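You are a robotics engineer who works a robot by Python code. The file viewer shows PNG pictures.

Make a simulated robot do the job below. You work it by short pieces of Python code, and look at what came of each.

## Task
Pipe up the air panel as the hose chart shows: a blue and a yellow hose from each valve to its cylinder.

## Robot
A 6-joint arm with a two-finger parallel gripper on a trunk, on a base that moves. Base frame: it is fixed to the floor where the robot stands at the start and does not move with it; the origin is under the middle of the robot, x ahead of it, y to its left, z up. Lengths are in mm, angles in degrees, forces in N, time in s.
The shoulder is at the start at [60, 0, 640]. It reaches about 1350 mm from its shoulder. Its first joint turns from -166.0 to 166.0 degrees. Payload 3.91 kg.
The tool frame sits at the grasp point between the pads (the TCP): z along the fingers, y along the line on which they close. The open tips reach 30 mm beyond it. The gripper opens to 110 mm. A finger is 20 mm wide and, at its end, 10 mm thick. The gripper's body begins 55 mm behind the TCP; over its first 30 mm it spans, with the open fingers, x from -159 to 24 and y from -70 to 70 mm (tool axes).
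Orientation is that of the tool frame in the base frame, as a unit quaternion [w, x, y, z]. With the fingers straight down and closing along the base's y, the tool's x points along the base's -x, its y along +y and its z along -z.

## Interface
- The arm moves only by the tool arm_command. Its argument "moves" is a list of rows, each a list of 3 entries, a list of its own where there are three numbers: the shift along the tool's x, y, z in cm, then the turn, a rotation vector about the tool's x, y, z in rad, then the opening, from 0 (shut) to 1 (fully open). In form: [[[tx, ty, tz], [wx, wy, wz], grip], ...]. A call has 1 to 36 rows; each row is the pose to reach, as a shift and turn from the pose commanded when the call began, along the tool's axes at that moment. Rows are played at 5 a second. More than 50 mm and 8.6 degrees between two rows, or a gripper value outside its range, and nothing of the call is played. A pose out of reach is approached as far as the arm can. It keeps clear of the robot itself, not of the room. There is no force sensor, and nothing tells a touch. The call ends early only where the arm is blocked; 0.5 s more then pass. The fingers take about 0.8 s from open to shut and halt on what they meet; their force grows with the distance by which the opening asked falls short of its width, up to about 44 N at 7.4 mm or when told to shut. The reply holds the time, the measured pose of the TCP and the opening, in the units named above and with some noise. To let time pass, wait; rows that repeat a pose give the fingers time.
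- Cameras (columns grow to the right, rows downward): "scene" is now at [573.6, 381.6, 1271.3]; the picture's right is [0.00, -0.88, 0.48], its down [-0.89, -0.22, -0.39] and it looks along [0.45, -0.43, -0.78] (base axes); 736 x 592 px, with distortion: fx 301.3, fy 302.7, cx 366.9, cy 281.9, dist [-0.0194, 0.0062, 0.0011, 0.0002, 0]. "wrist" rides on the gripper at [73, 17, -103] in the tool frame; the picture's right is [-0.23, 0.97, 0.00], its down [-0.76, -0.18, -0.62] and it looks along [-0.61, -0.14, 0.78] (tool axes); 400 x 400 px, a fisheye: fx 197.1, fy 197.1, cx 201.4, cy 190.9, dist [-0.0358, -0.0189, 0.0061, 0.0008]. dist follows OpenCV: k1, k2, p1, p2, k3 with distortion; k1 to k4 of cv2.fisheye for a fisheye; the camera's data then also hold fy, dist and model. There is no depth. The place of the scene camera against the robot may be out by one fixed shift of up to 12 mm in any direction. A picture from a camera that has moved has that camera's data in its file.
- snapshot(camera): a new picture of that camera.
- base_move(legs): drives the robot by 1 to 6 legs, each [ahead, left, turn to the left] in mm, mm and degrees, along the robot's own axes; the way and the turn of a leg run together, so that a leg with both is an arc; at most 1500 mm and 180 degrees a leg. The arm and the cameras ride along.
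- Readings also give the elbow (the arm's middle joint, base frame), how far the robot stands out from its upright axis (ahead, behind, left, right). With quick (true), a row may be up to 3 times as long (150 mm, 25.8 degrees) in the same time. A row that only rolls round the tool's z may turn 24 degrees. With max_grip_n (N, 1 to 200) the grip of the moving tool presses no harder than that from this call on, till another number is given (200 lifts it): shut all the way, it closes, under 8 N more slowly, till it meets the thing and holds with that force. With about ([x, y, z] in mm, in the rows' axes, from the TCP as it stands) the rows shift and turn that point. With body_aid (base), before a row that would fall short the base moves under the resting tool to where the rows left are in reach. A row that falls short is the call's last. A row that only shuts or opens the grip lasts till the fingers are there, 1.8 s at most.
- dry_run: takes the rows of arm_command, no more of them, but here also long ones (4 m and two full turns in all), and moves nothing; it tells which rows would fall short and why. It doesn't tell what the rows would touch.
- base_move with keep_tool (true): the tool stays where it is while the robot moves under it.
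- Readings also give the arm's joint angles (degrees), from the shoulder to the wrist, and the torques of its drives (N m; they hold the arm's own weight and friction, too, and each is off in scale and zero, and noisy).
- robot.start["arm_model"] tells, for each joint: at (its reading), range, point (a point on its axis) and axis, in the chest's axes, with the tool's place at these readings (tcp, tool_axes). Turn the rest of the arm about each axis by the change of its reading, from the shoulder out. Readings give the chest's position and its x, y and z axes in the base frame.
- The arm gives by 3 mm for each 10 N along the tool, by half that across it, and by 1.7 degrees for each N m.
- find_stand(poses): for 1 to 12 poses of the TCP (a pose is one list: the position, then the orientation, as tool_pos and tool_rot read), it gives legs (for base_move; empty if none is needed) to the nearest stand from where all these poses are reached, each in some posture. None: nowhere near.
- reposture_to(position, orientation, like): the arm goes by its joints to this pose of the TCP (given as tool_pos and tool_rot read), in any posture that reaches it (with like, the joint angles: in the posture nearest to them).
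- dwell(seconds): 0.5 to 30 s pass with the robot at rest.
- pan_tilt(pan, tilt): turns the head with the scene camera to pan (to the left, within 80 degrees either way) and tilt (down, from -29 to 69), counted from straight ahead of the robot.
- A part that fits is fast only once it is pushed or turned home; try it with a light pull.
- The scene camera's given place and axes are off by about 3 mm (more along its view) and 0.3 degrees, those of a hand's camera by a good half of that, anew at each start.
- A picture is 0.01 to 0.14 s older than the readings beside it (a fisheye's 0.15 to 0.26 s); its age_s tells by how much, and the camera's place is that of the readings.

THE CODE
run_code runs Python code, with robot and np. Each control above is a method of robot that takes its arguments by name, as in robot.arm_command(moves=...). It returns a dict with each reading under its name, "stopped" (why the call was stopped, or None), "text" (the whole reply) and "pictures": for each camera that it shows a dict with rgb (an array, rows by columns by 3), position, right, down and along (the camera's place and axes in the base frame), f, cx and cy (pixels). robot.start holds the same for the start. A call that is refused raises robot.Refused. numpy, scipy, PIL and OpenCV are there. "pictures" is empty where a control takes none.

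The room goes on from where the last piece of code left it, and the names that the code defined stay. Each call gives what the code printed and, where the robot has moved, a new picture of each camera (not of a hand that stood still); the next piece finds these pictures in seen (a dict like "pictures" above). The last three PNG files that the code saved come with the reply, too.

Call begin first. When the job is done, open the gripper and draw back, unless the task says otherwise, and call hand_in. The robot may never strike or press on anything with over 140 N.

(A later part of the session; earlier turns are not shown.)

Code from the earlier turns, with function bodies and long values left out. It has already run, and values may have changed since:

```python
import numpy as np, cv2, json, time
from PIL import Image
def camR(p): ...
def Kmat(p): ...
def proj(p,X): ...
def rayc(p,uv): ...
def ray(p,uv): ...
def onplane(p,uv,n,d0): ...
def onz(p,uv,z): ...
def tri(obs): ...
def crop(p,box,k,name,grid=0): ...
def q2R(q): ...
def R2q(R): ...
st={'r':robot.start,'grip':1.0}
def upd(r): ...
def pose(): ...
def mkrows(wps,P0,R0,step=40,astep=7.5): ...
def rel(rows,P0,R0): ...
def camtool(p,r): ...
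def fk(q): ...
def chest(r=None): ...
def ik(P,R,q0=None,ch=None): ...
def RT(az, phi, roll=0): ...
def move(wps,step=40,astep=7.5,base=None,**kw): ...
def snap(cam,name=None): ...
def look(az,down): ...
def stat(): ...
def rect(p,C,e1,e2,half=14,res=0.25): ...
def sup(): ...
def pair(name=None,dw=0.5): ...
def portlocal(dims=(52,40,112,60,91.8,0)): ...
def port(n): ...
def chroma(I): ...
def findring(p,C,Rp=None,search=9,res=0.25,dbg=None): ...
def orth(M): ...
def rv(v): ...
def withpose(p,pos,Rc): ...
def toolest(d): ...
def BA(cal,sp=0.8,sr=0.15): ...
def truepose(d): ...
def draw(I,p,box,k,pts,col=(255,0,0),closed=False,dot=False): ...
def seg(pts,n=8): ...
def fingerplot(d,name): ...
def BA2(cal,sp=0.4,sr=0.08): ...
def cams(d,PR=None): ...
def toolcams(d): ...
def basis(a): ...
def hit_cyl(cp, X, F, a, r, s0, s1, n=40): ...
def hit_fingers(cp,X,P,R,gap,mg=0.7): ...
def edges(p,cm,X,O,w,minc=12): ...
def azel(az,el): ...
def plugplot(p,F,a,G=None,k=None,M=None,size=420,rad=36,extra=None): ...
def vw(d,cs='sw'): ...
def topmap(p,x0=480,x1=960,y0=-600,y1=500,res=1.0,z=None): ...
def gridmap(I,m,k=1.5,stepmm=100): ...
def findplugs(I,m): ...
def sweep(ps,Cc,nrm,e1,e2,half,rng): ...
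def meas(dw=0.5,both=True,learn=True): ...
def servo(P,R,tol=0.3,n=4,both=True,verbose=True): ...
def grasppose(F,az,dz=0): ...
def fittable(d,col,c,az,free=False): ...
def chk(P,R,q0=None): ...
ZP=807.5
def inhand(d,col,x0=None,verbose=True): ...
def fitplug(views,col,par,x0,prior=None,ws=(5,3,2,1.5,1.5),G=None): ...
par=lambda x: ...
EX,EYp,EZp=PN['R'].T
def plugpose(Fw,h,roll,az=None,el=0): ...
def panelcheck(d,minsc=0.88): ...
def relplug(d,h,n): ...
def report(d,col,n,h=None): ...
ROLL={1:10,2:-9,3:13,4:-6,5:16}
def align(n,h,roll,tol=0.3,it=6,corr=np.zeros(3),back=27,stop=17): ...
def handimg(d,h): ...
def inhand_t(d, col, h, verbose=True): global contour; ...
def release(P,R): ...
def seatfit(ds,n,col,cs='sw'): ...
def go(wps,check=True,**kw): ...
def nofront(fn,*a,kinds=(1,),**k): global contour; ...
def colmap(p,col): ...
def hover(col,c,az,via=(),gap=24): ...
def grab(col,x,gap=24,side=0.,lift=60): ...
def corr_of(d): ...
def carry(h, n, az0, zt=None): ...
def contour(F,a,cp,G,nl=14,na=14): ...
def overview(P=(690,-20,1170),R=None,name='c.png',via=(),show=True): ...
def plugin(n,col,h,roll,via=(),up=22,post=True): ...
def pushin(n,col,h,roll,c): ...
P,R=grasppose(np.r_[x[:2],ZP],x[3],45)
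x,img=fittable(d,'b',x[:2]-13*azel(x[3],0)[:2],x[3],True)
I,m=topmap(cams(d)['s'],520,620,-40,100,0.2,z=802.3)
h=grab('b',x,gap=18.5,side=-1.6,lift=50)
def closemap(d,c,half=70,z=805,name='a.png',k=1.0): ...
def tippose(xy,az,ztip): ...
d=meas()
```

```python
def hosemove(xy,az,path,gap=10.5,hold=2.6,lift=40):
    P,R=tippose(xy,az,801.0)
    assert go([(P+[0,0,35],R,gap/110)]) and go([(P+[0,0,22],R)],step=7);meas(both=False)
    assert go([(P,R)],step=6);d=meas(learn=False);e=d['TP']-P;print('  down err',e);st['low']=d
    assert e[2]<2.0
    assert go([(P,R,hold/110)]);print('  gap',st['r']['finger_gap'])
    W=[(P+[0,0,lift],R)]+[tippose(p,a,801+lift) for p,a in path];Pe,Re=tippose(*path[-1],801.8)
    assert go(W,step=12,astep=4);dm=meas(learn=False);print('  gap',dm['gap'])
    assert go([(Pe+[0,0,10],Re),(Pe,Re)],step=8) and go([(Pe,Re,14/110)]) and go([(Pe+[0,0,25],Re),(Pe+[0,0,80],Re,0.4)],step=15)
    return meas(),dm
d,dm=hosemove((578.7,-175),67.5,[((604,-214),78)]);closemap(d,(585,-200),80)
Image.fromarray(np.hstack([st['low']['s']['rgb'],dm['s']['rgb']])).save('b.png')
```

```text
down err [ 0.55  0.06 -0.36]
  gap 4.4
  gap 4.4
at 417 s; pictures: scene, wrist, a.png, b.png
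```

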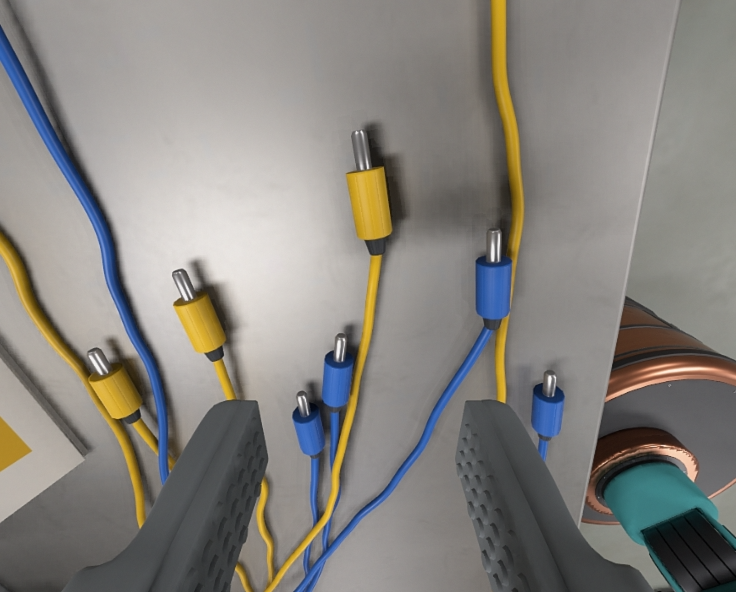

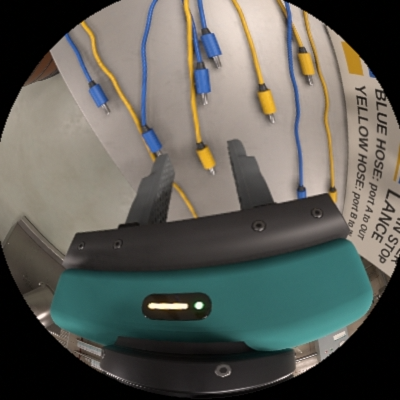

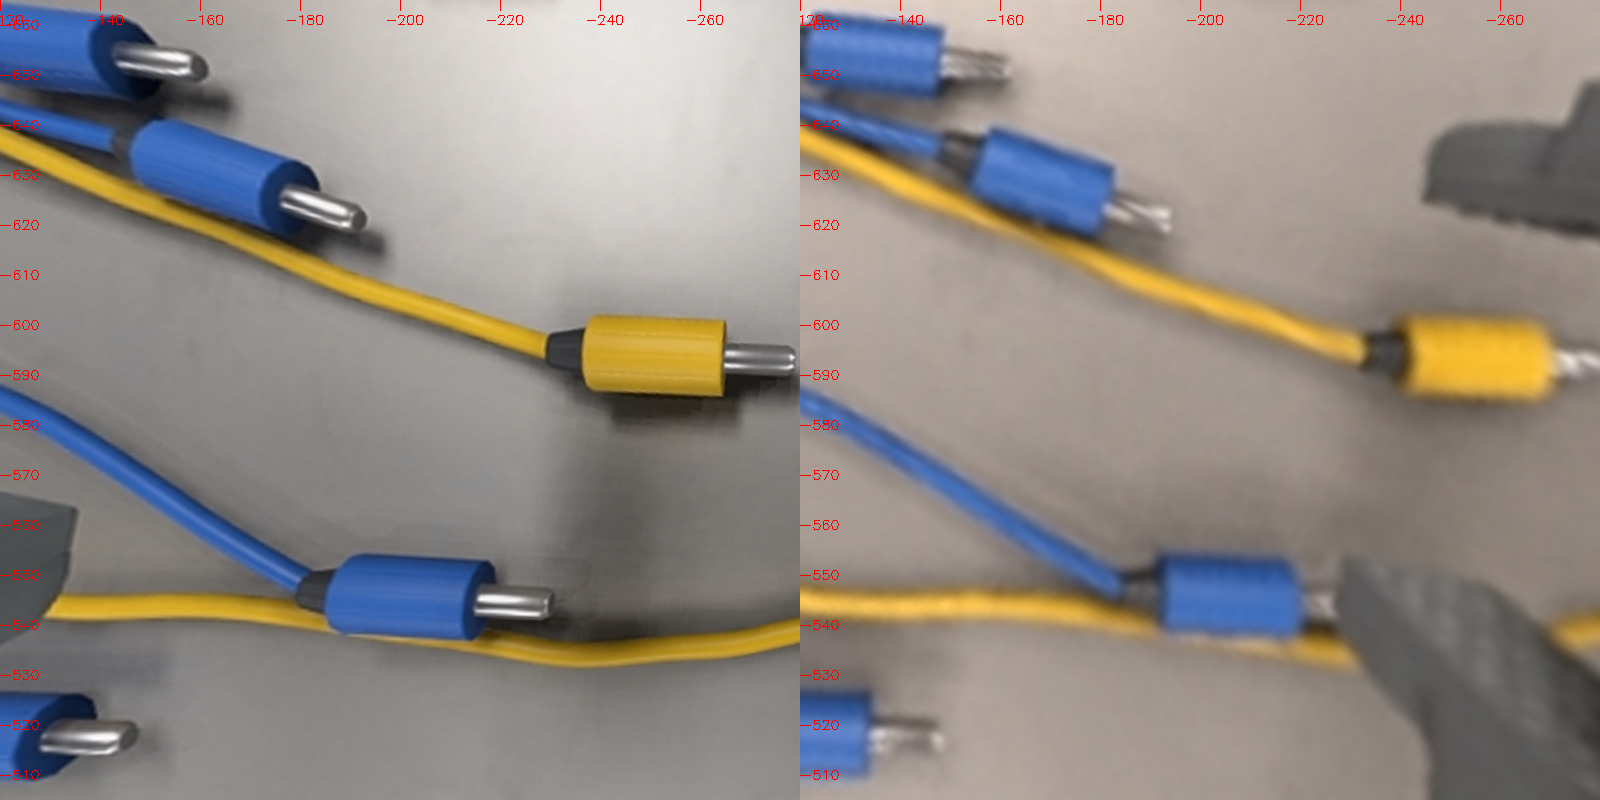

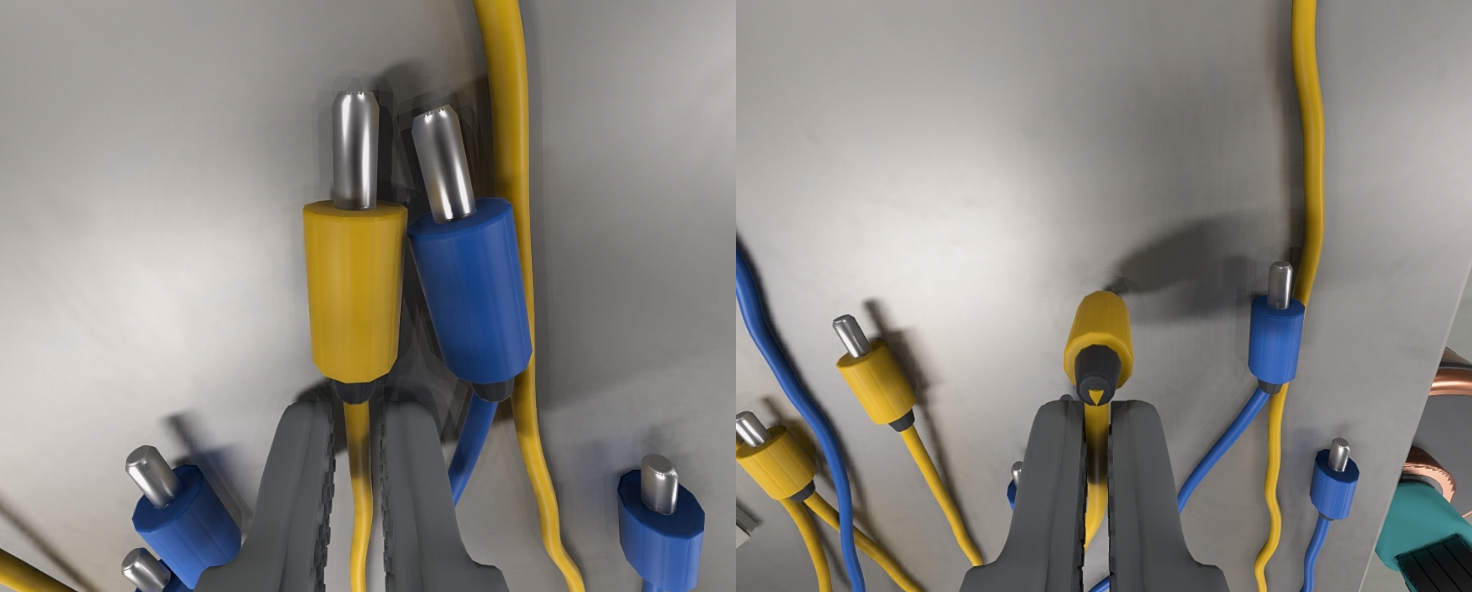

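```python
d,dm=hosemove((570.7,-146),58,[((587,-158),70)],lift=12);closemap(d,(575,-190),80)
```

```text
down err [-0.17 -0.28 -0.17]
  gap 4.5
  gap 4.5
at 428 s; pictures: scene, wrist, a.png
```

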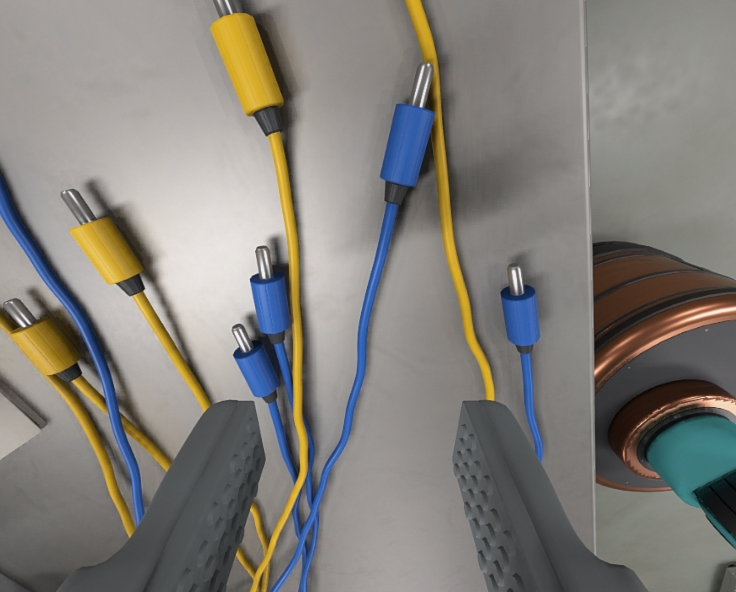

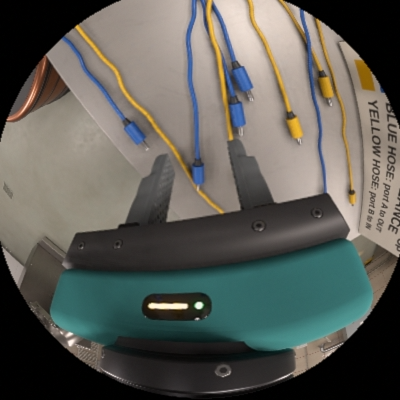

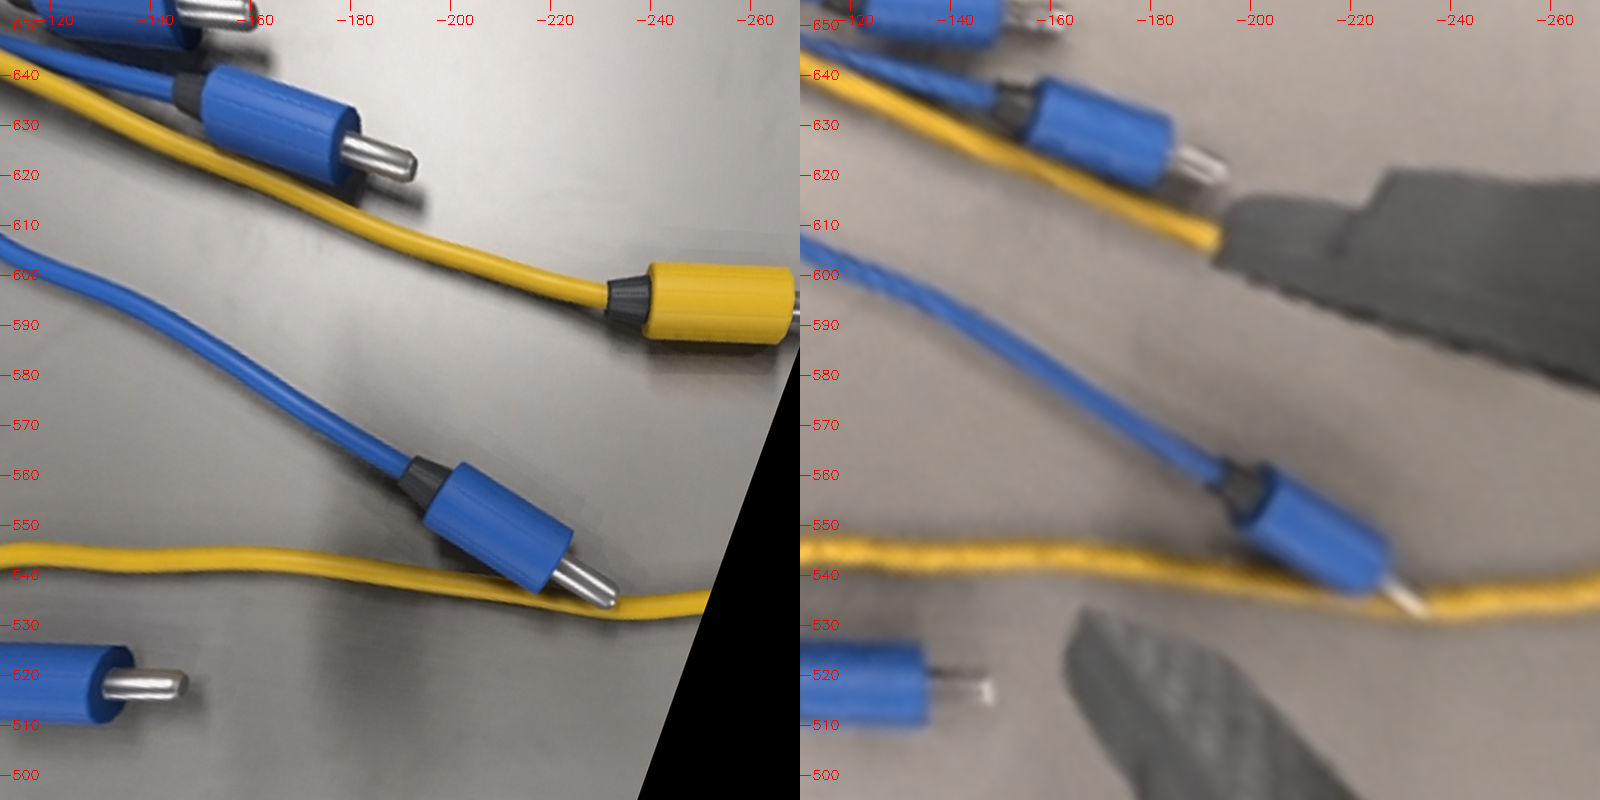

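```python
d,dm=hosemove((568.3,-178.5),59,[((586,-186),88),((576,-184),84)],lift=16);closemap(d,(575,-200),80)
```

```text
down err [-0.03 -0.19  0.56]
  gap 4.4
  gap 4.4
at 440 s; pictures: scene, wrist, a.png
```

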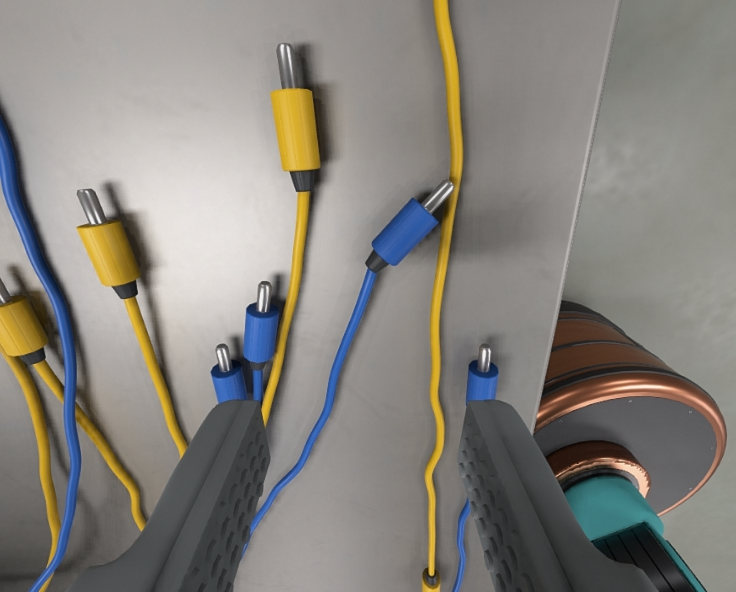

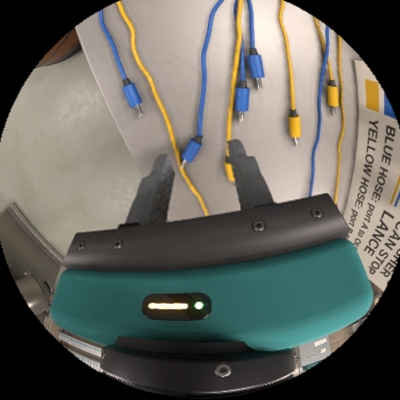

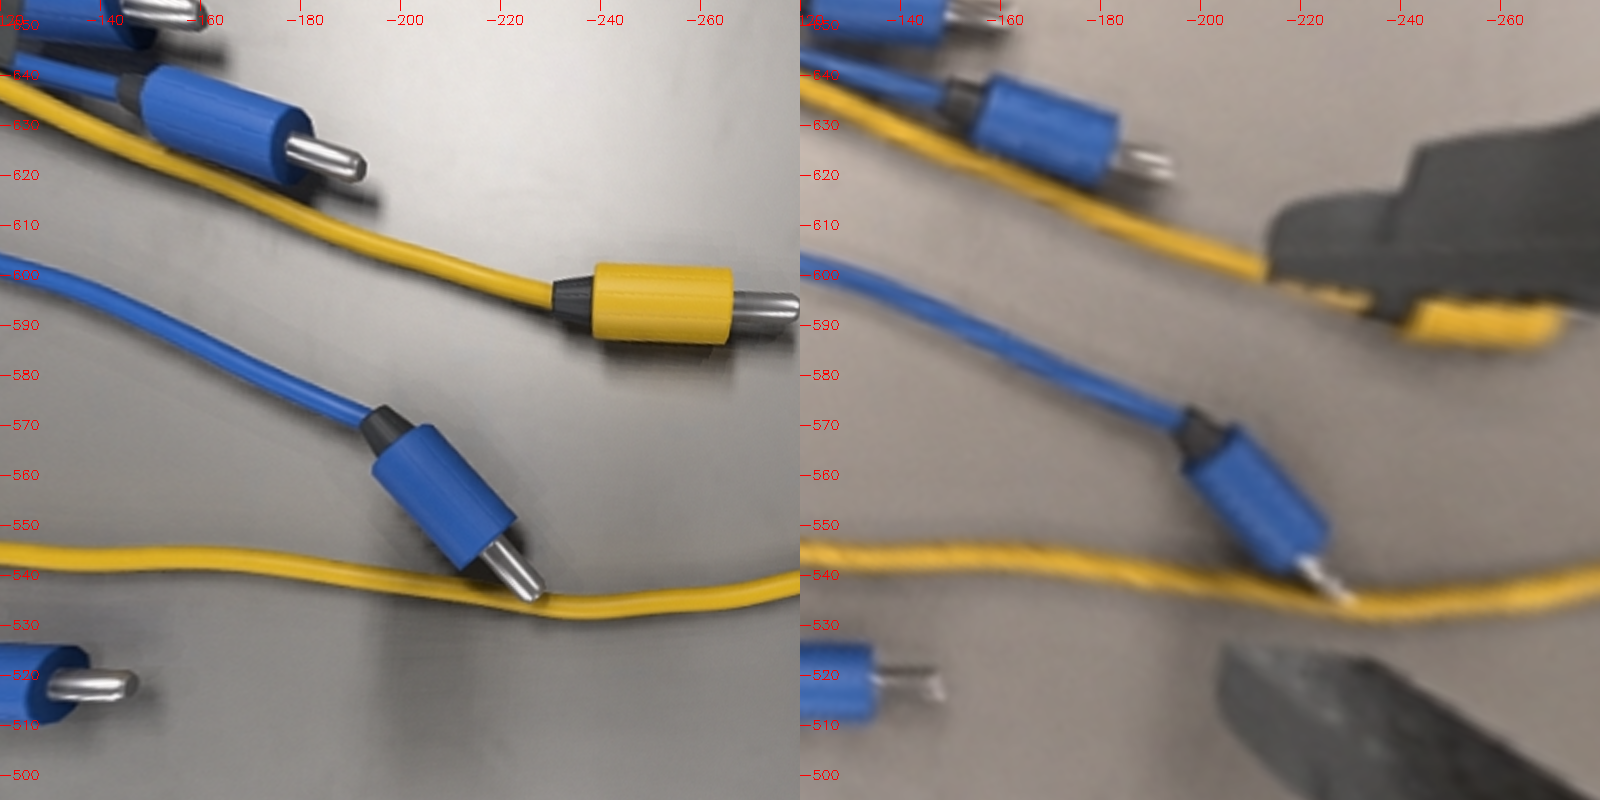

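```python
def plugmove(col,d,c,az,c2,az2,ztip=805.3,gap=20,lift=15,back=2.0,flip=True):
    x,img=fittable(d,col,np.array(c,float),az,True);a=azel(x[3],0);g=x[:3]-(13+back)*a
    taz=lambda z:(z+180 if flip else z)
    dz=((az2-x[3]+180)%360-180)
    P,R=tippose(g[:2],taz(x[3]),ztip+x[2]-ZP-13*np.sin(np.radians(x[4])))
    assert go([(P+[0,0,35],R,gap/110)]) and go([(P+[0,0,20],R)],step=7);meas(both=False)
    assert go([(P,R)],step=6);dd=meas(learn=False);e=dd['TP']-P;print('  down err',e);assert e[2]<1.5
    assert go([(P,R,0.06)]);print('  gap',st['r']['finger_gap']);assert st['r']['finger_gap']>12
    g2=np.array(c2,float)-back*azel(az2,0)[:2];Pe,Re=tippose(g2,taz(x[3]+dz),ztip+0.3)
    assert go([(P+[0,0,lift],R),(Pe+[0,0,lift],Re)],step=12,astep=5) and go([(Pe,Re)],step=6)
    assert go([(Pe,Re,19/110)]) and go([(Pe+[0,0,20],Re),(Pe+[0,0,80],Re,0.4)],step=15)
    return meas()
d=plugmove('b',d,(556,-210),-130,(567,-216),-100);closemap(d,(575,-200),80)
```

```text
plug [ 546.72 -218.21  807.28 -137.29    0.42] [(74, 0.17), (77, 0.47)] [0.04 0.05 0.12 0.2  0.37]
  down err [ 0.5  -0.86 -0.18]
  gap 13.6
at 452 s; pictures: scene, wrist, a.png
```

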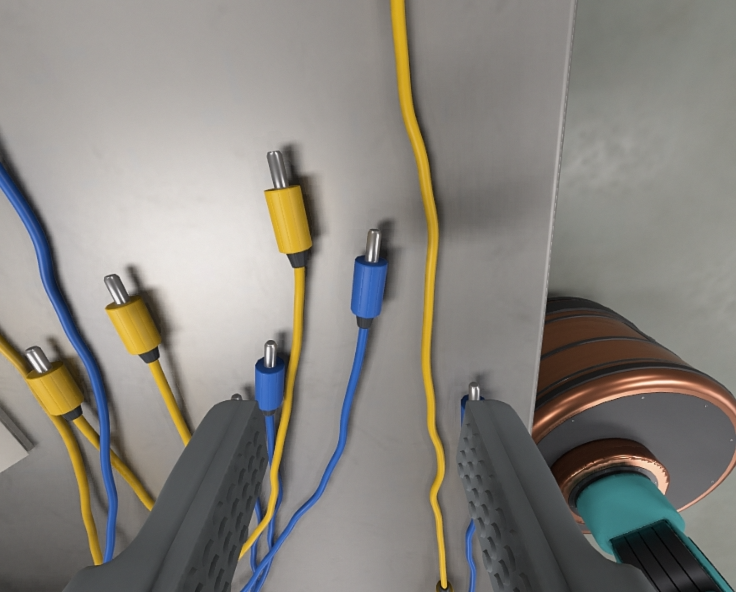

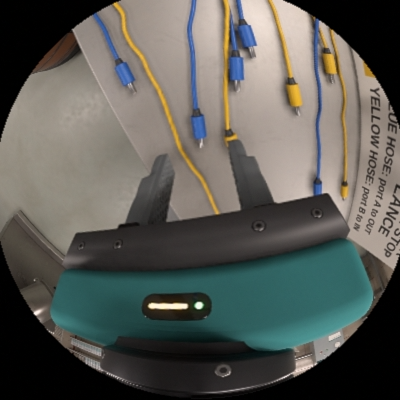

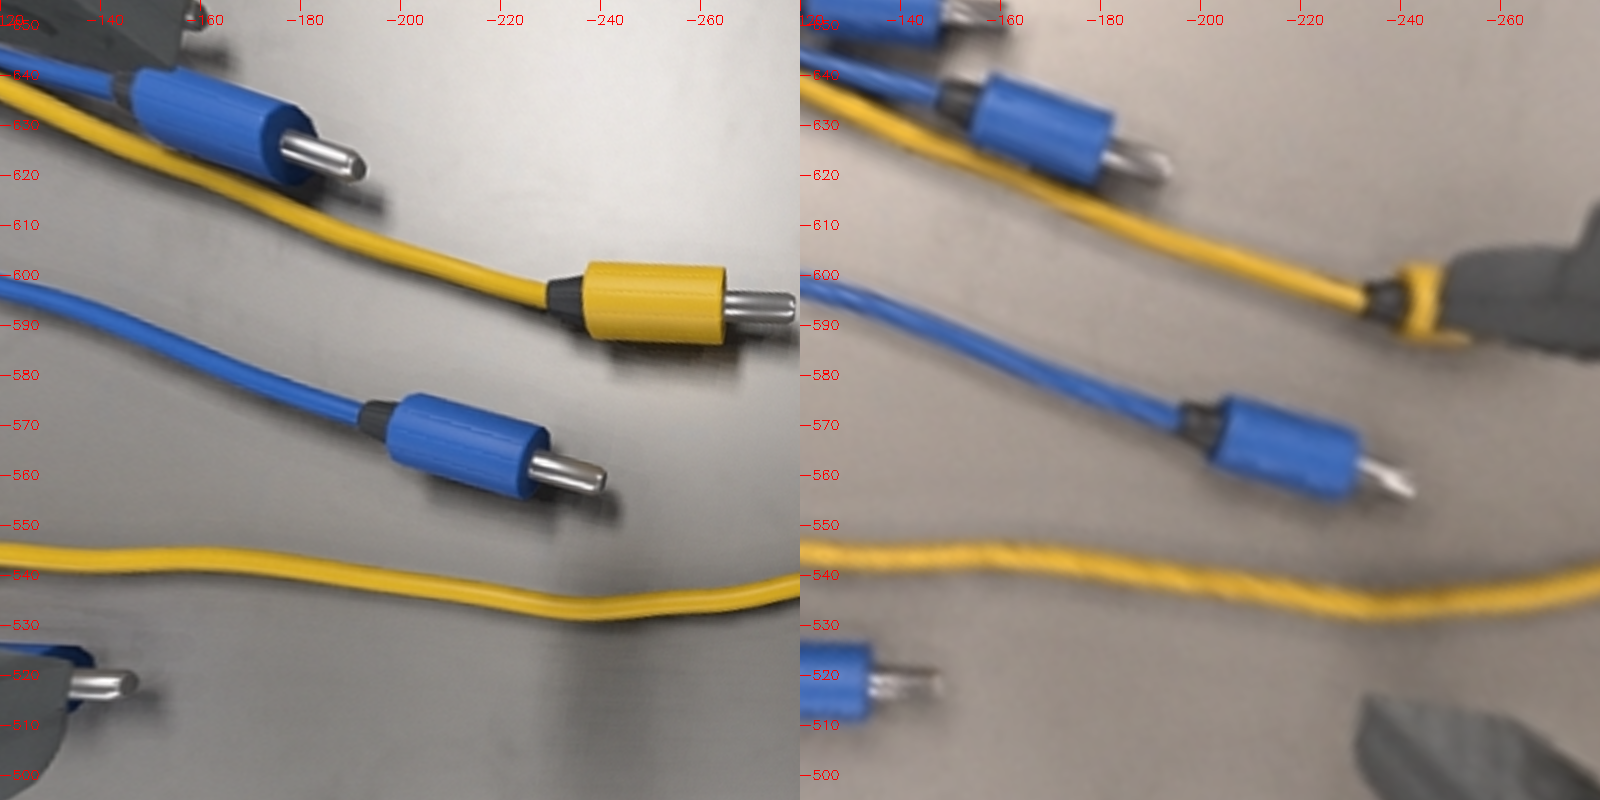

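```python
x,img=hover('y',(549.8,89.7),88,via=[((570,-50,1000),RT(88,80))])
closemap(st['hov'],(545,90),50,z=802.3,k=1.4)
```

```text
plug [550.35 101.12 807.55  88.13  -0.15] [(84, 0.34), (74, 0.28)] [0.03 0.07 0.05 0.11 0.11]
at 455 s; pictures: scene, wrist, a.png
```

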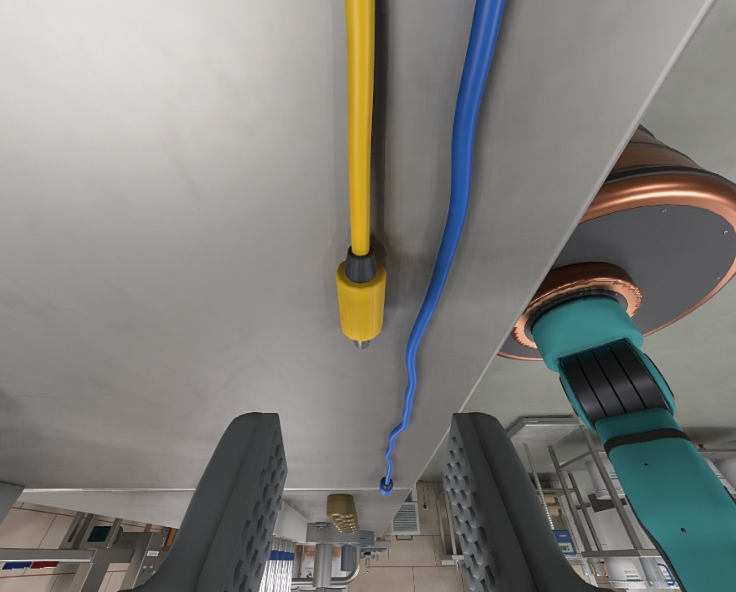

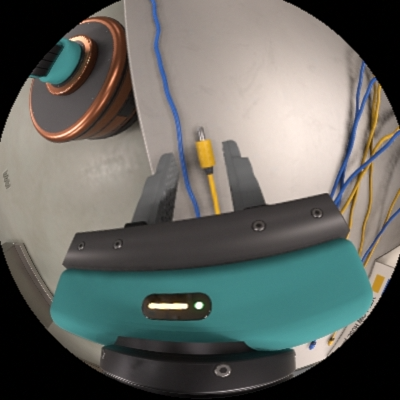

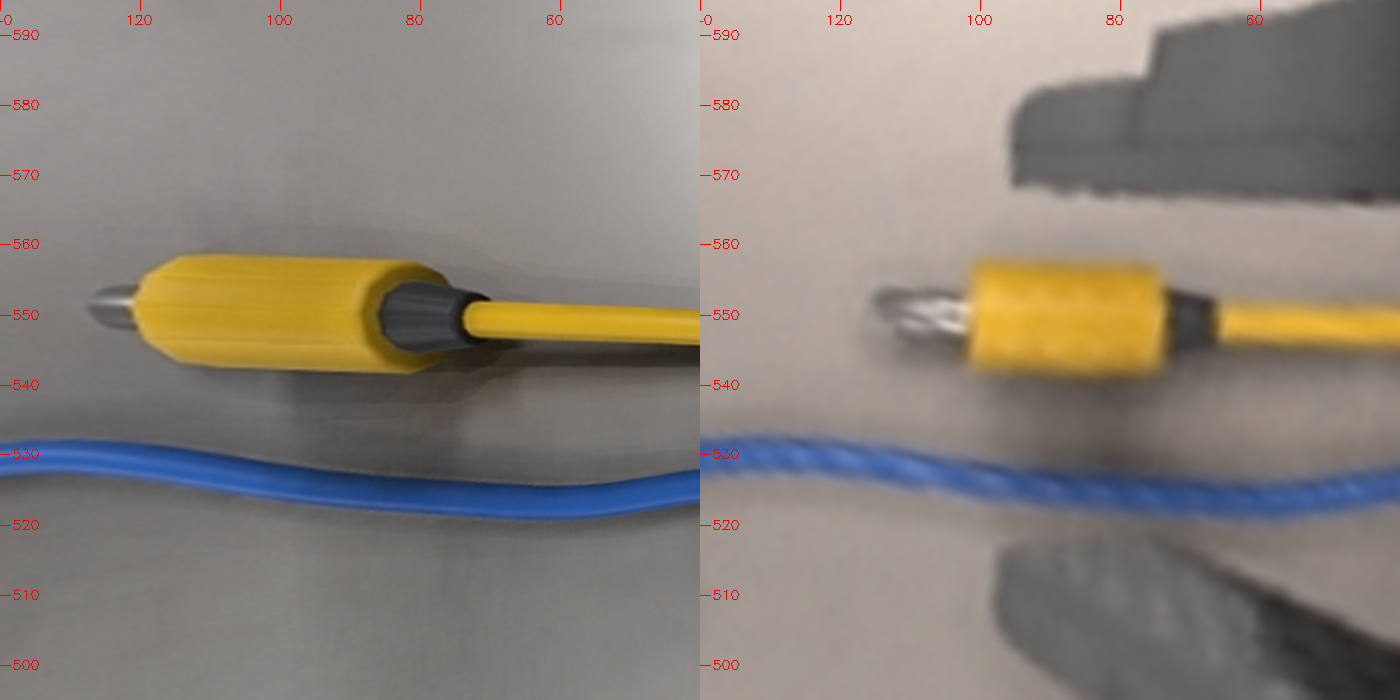

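```python
h=grab('y',x,gap=19,side=-1.3,lift=50)
assert go([plugpose(np.array([552,220,875.]),h,0,89),plugpose(np.array([556,385,885.]),h,0,89)],step=18)
assert go([plugpose(np.array([700,320,965.]),h,0,55),plugpose(np.array([810,225,975.]),h,0,20),plugpose(port('3B')-60*EX+[0,0,90],h,0),plugpose(port('3B')-42*EX+[0,0,64],h,11)],step=22,astep=6)
d=meas();h=inhand(d,'y',h['x']);print(panelcheck(d))
```

```text
grasp err [ 0.93 -0.05 -0.07]
in hand fwd,left,up,yaw,pitch [-0.19  0.2   0.31 -0.25  0.91] [(60, 0.41), (33, 0.33)] gap 13.1
in hand fwd,left,up,yaw,pitch [-0.22  0.01  0.3  -0.07  1.01] [(76, 0.43), (32, 0.55)] gap 13.1
[]
at 470 s; pictures: scene, wrist
```

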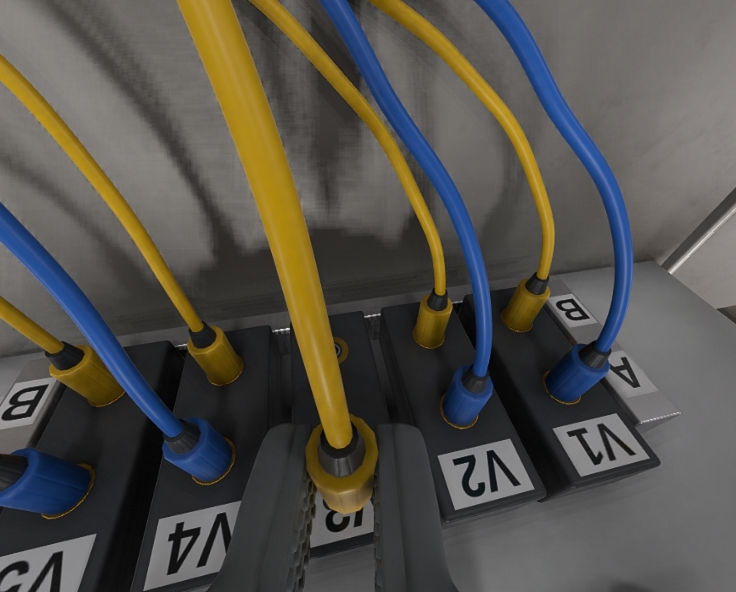

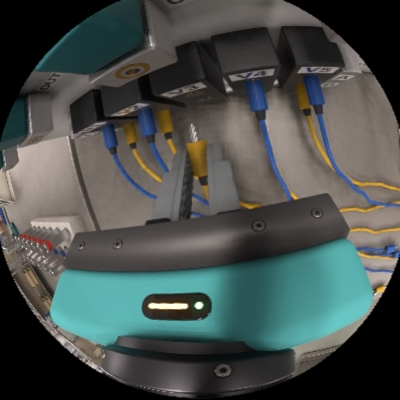

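```python
st['corr']=0.17*EYp+0.1*EZp
dv=plugin('3B','y',h,11)
o,L=overview(via=[((790,150,1030),RT(0,75))])
```

```text
in hand fwd,left,up,yaw,pitch [-0.13  0.    0.33 -0.06  1.13] [(76, 0.45), (37, 0.3)] gap 13.1
   tip err [ 0.16  0.45 -0.29] ang [0.1  0.15]
   tip err [0.36 0.37 0.  ] ang [0.11 0.15]
   tip in [4.19 0.31 0.14] -0.55
   push: lag 5.43 F [0.07 0.24 0.21] [ 0.17 -0.8 ] -2.63
   seat [-0.05  0.17  1.03 -0.18  2.04] [(72, 0.44), (50, 0.35)]
y 761,-403 az-84; y 747,-186 az-94; y 684,-217 az-93; y 593,-255 az-93; y 531,-154 az-94; b 701,-375 az-90; b 653,-137 az-96; b 627,-169 az-108; b 565,-218 az-105; b 519,-122 az-91
at 487 s; pictures: scene, wrist, b.png, c.png
```

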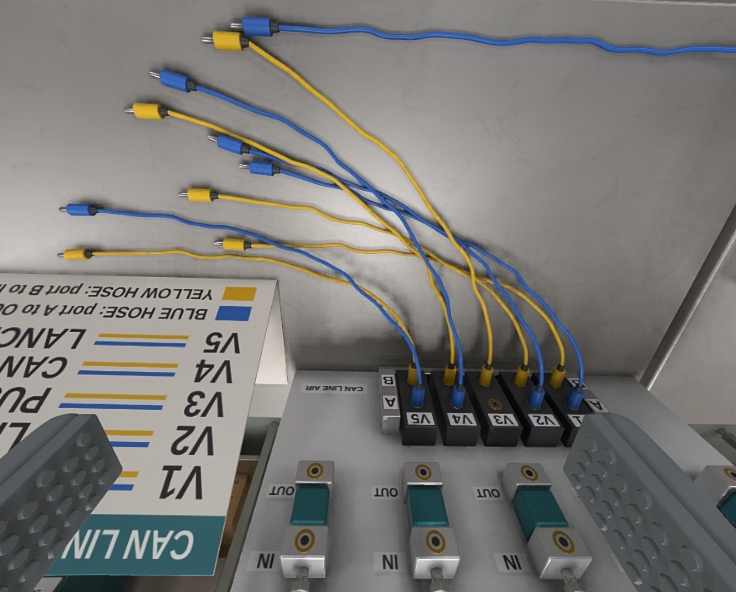

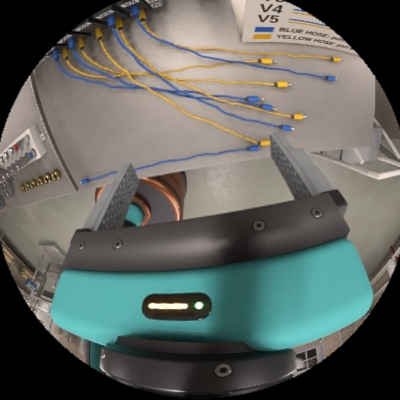

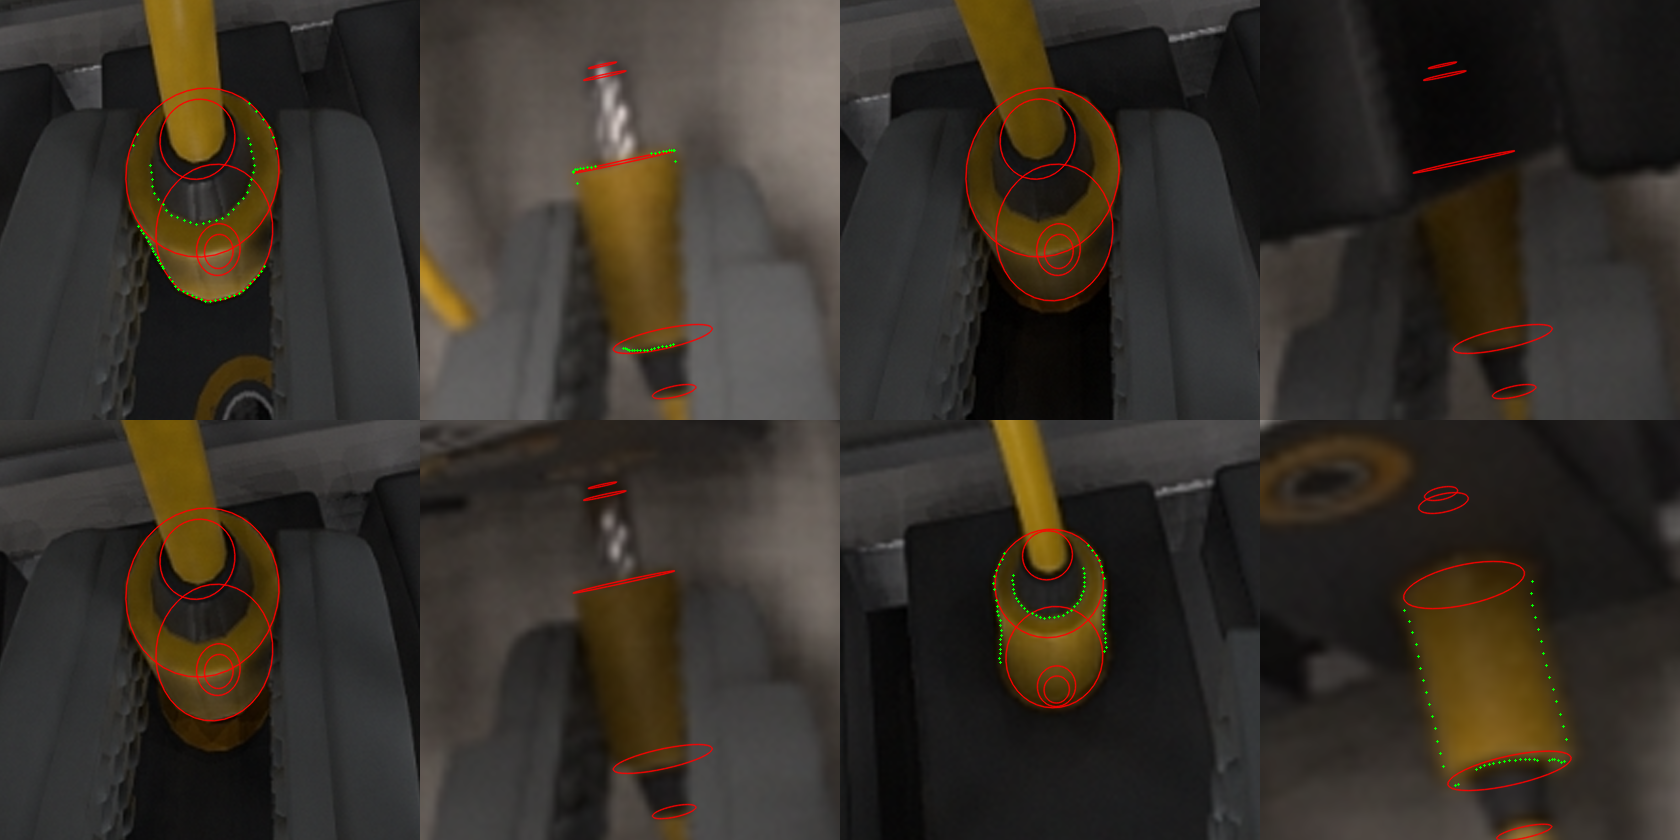

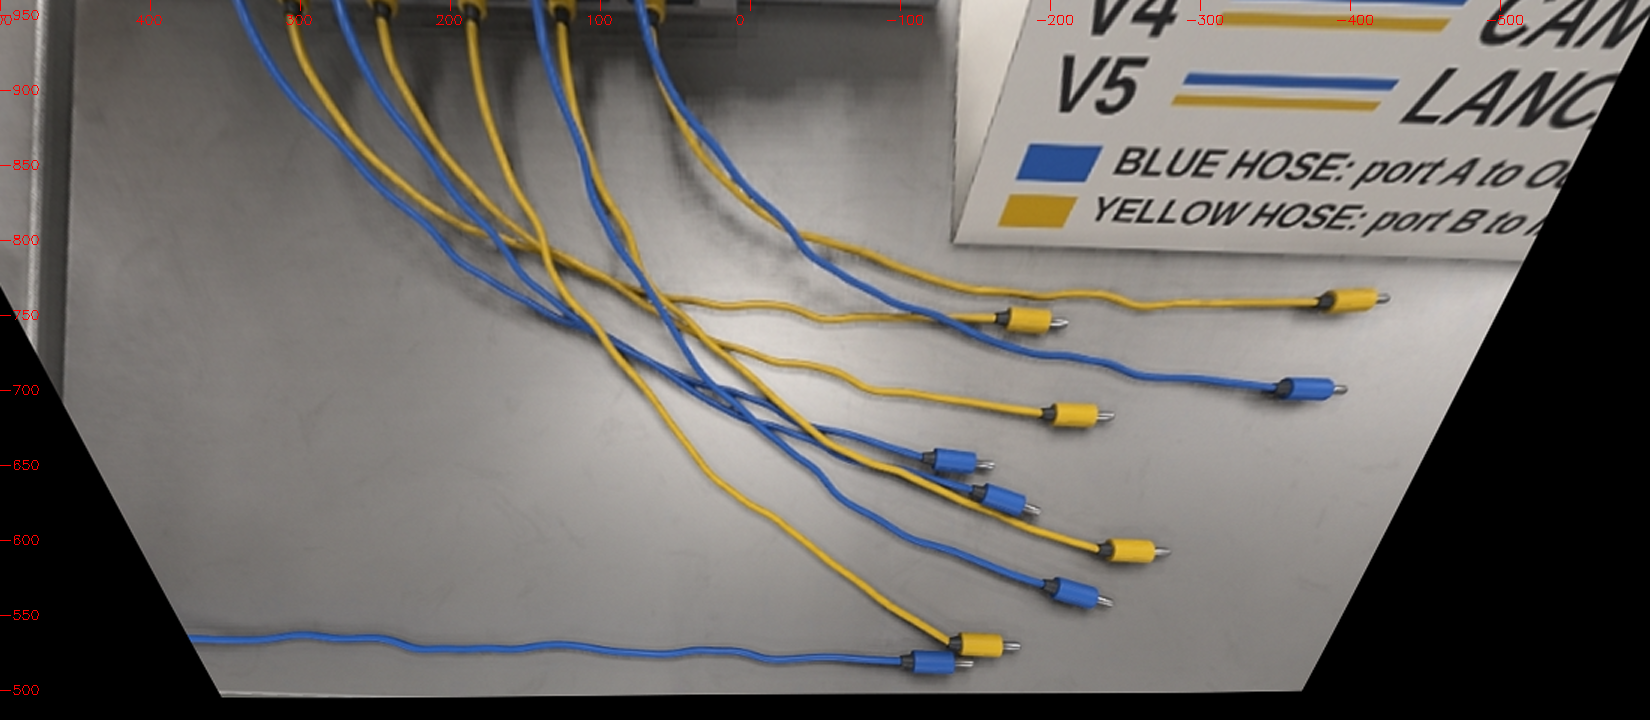

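```python
x,img=hover('b',(535.9,421.0),90,via=[((600,250,1050),RT(45,80))])
h=grab('b',x,gap=24,lift=60)
assert go([plugpose(np.array([560,465,885.]),h,0,85),plugpose(np.array([700,460,900.]),h,0,70),plugpose(np.array([825,430,920.]),h,0,55)],step=18,astep=5)
assert go([plugpose(np.array([840,290,965.]),h,0,25),plugpose(port('3A')-70*EX+[0,0,50],h,0)],step=20,astep=5)
dv=plugin('3A','b',h,12,up=16)
o,L=overview(via=[((790,150,1040),RT(0,75))])
```

```text
plug [536.36 429.66 807.63  88.18  -0.22] [(84, 0.32), (74, 0.3)] [0.03 0.07 0.05 0.1  0.12]
  grasp err [-0.12 -0.52  0.89]
in hand fwd,left,up,yaw,pitch [ 0.78  0.28 -0.76 -0.07  0.09] [(62, 0.47), (40, 0.35)] gap 13.2
in hand fwd,left,up,yaw,pitch [ 0.58  0.02 -0.84 -0.15  0.14] [(75, 0.43), (40, 0.61)] gap 13.2
   tip err [-0.55 -0.33  0.28] ang [0.13 0.02]
   tip err [ 0.04  0.2  -0.43] ang [0.13 0.02]
   tip err [ 0.33  0.41 -0.03] ang [0.13 0.02]
   tip err [ 0.16 -0.4   0.37] ang [0.13 0.02]
   tip err [ 0.34  0.01 -0.23] ang [0.13 0.02]
   tip in [4.1  0.27 0.08] -0.62
   push: lag 5.59 F [-0.09  0.18  0.26] [ 0.22 -0.78] -2.55
   seat [-0.26  0.2  -0.22  0.32 -0.41] [(74, 0.25), (54, 0.29)]
y 761,-403 az-82; y 747,-186 az-92; y 684,-217 az-92; y 593,-255 az-93; y 531,-154 az-94; b 701,-375 az-90; b 653,-137 az-96; b 627,-169 az-106; b 565,-218 az-106
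at 531 s; pictures: scene, wrist, b.png, c.png
```

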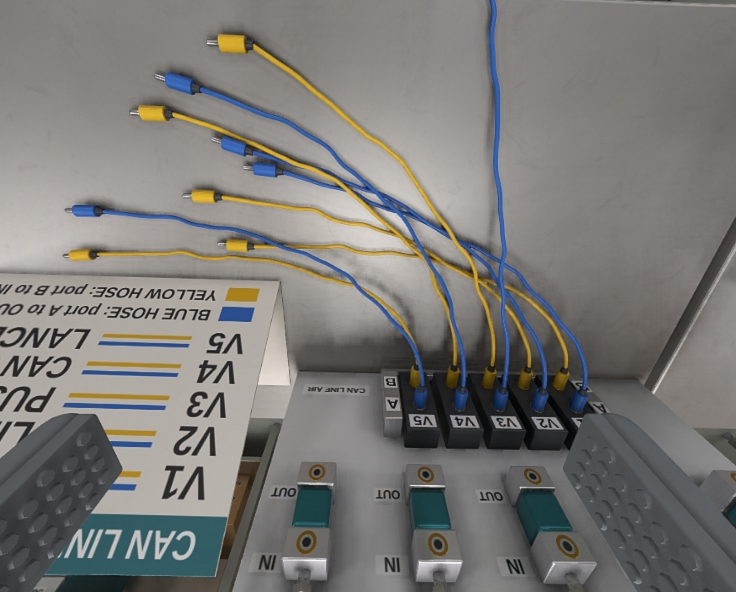

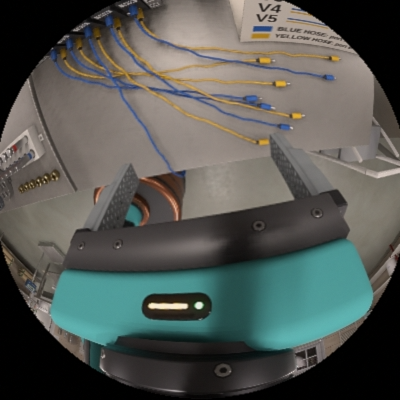

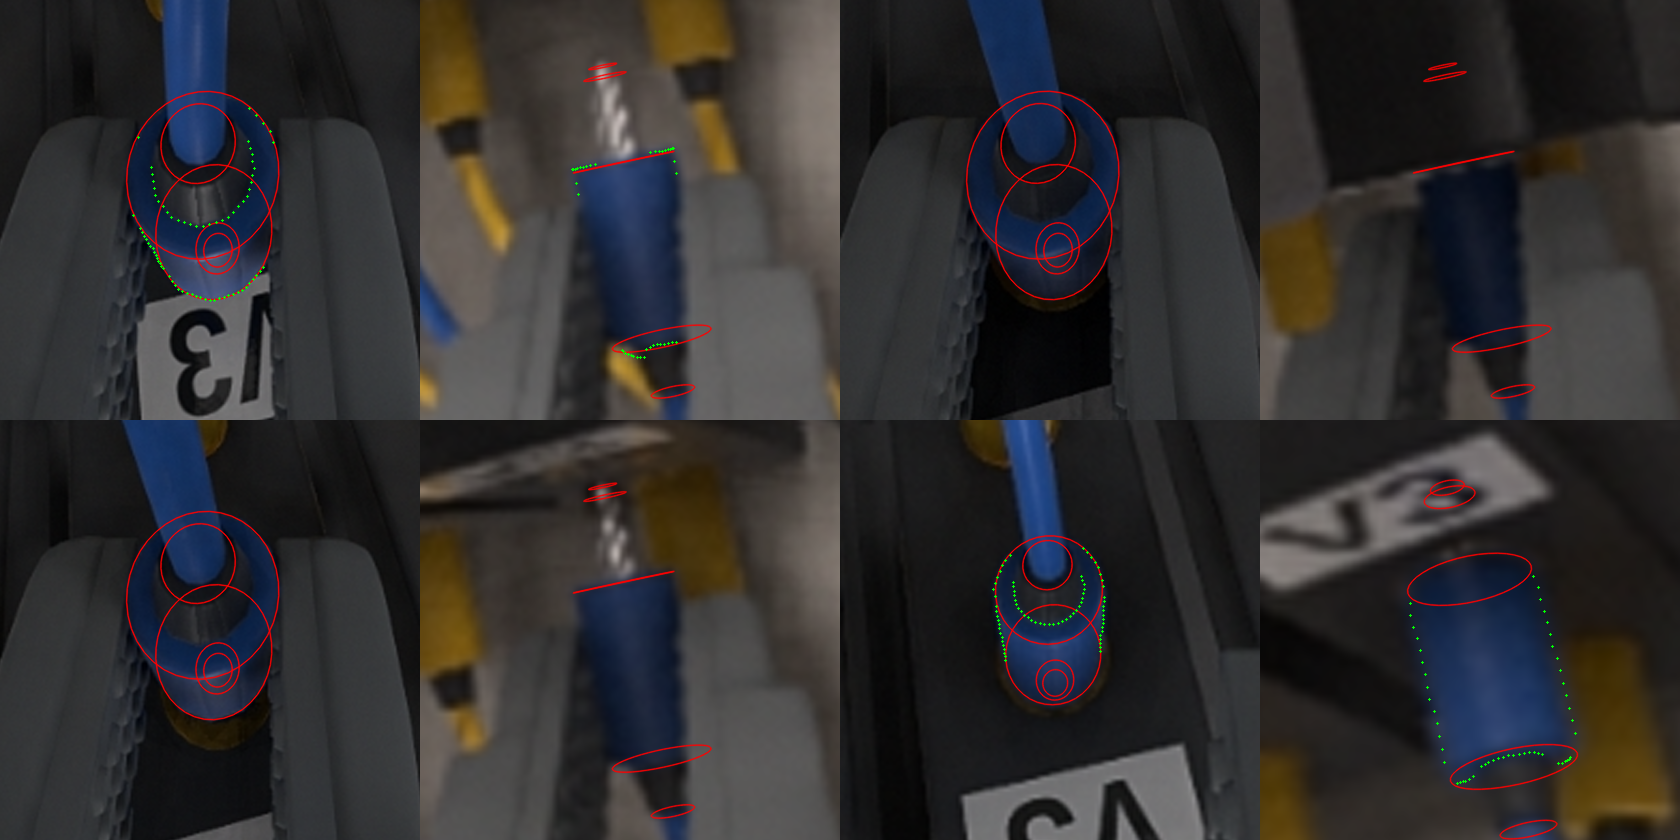

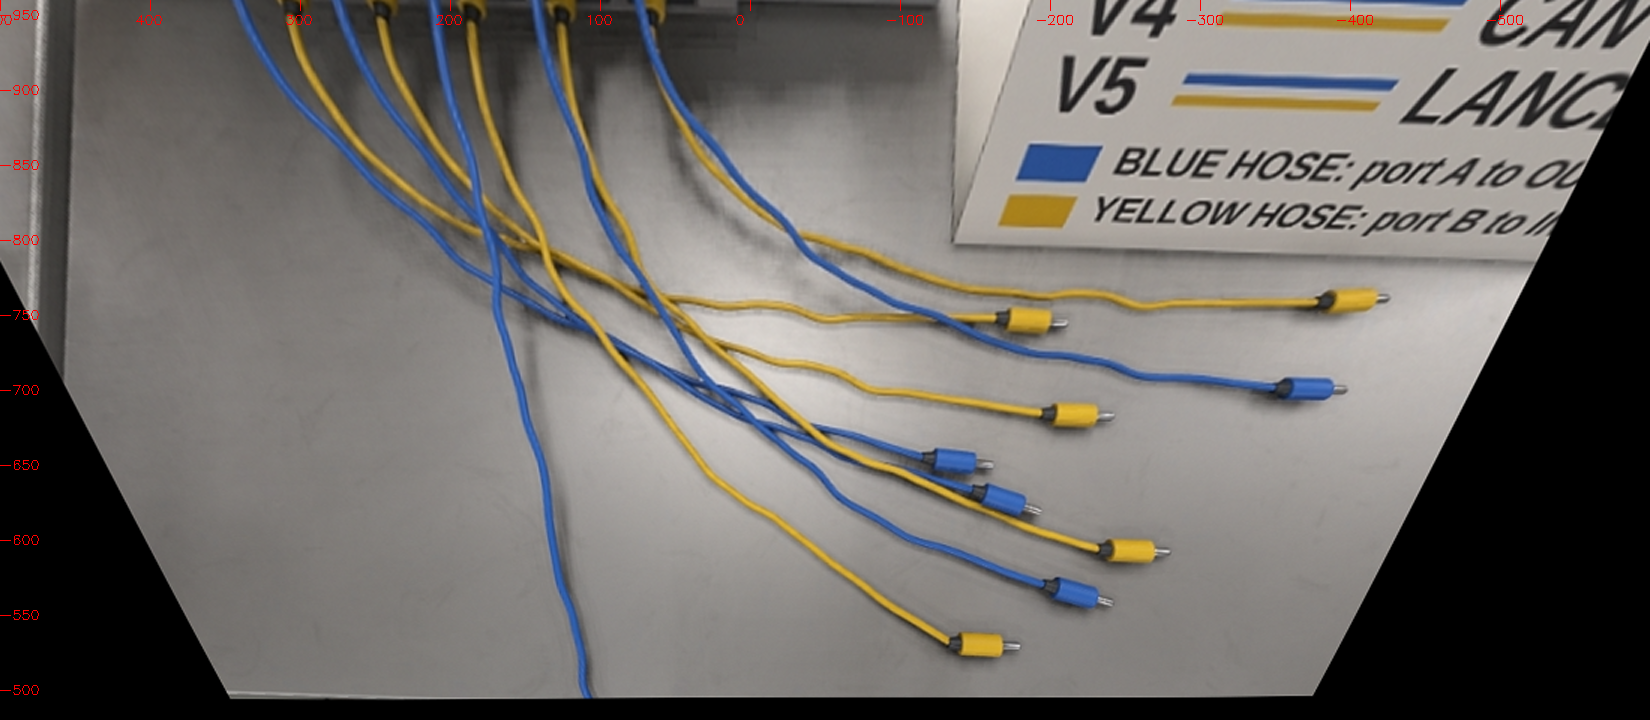

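```python
assert go([((600,80,1050),RT(0,90)),(*tippose((520,110),10,900),0.5)]);d=meas();closemap(d,(520,115),80,z=803)
Image.fromarray(d['s']['rgb']).resize((1104,888),Image.BICUBIC).save('b.png')
```

```text
at 534 s; pictures: scene, wrist, a.png, b.png
```

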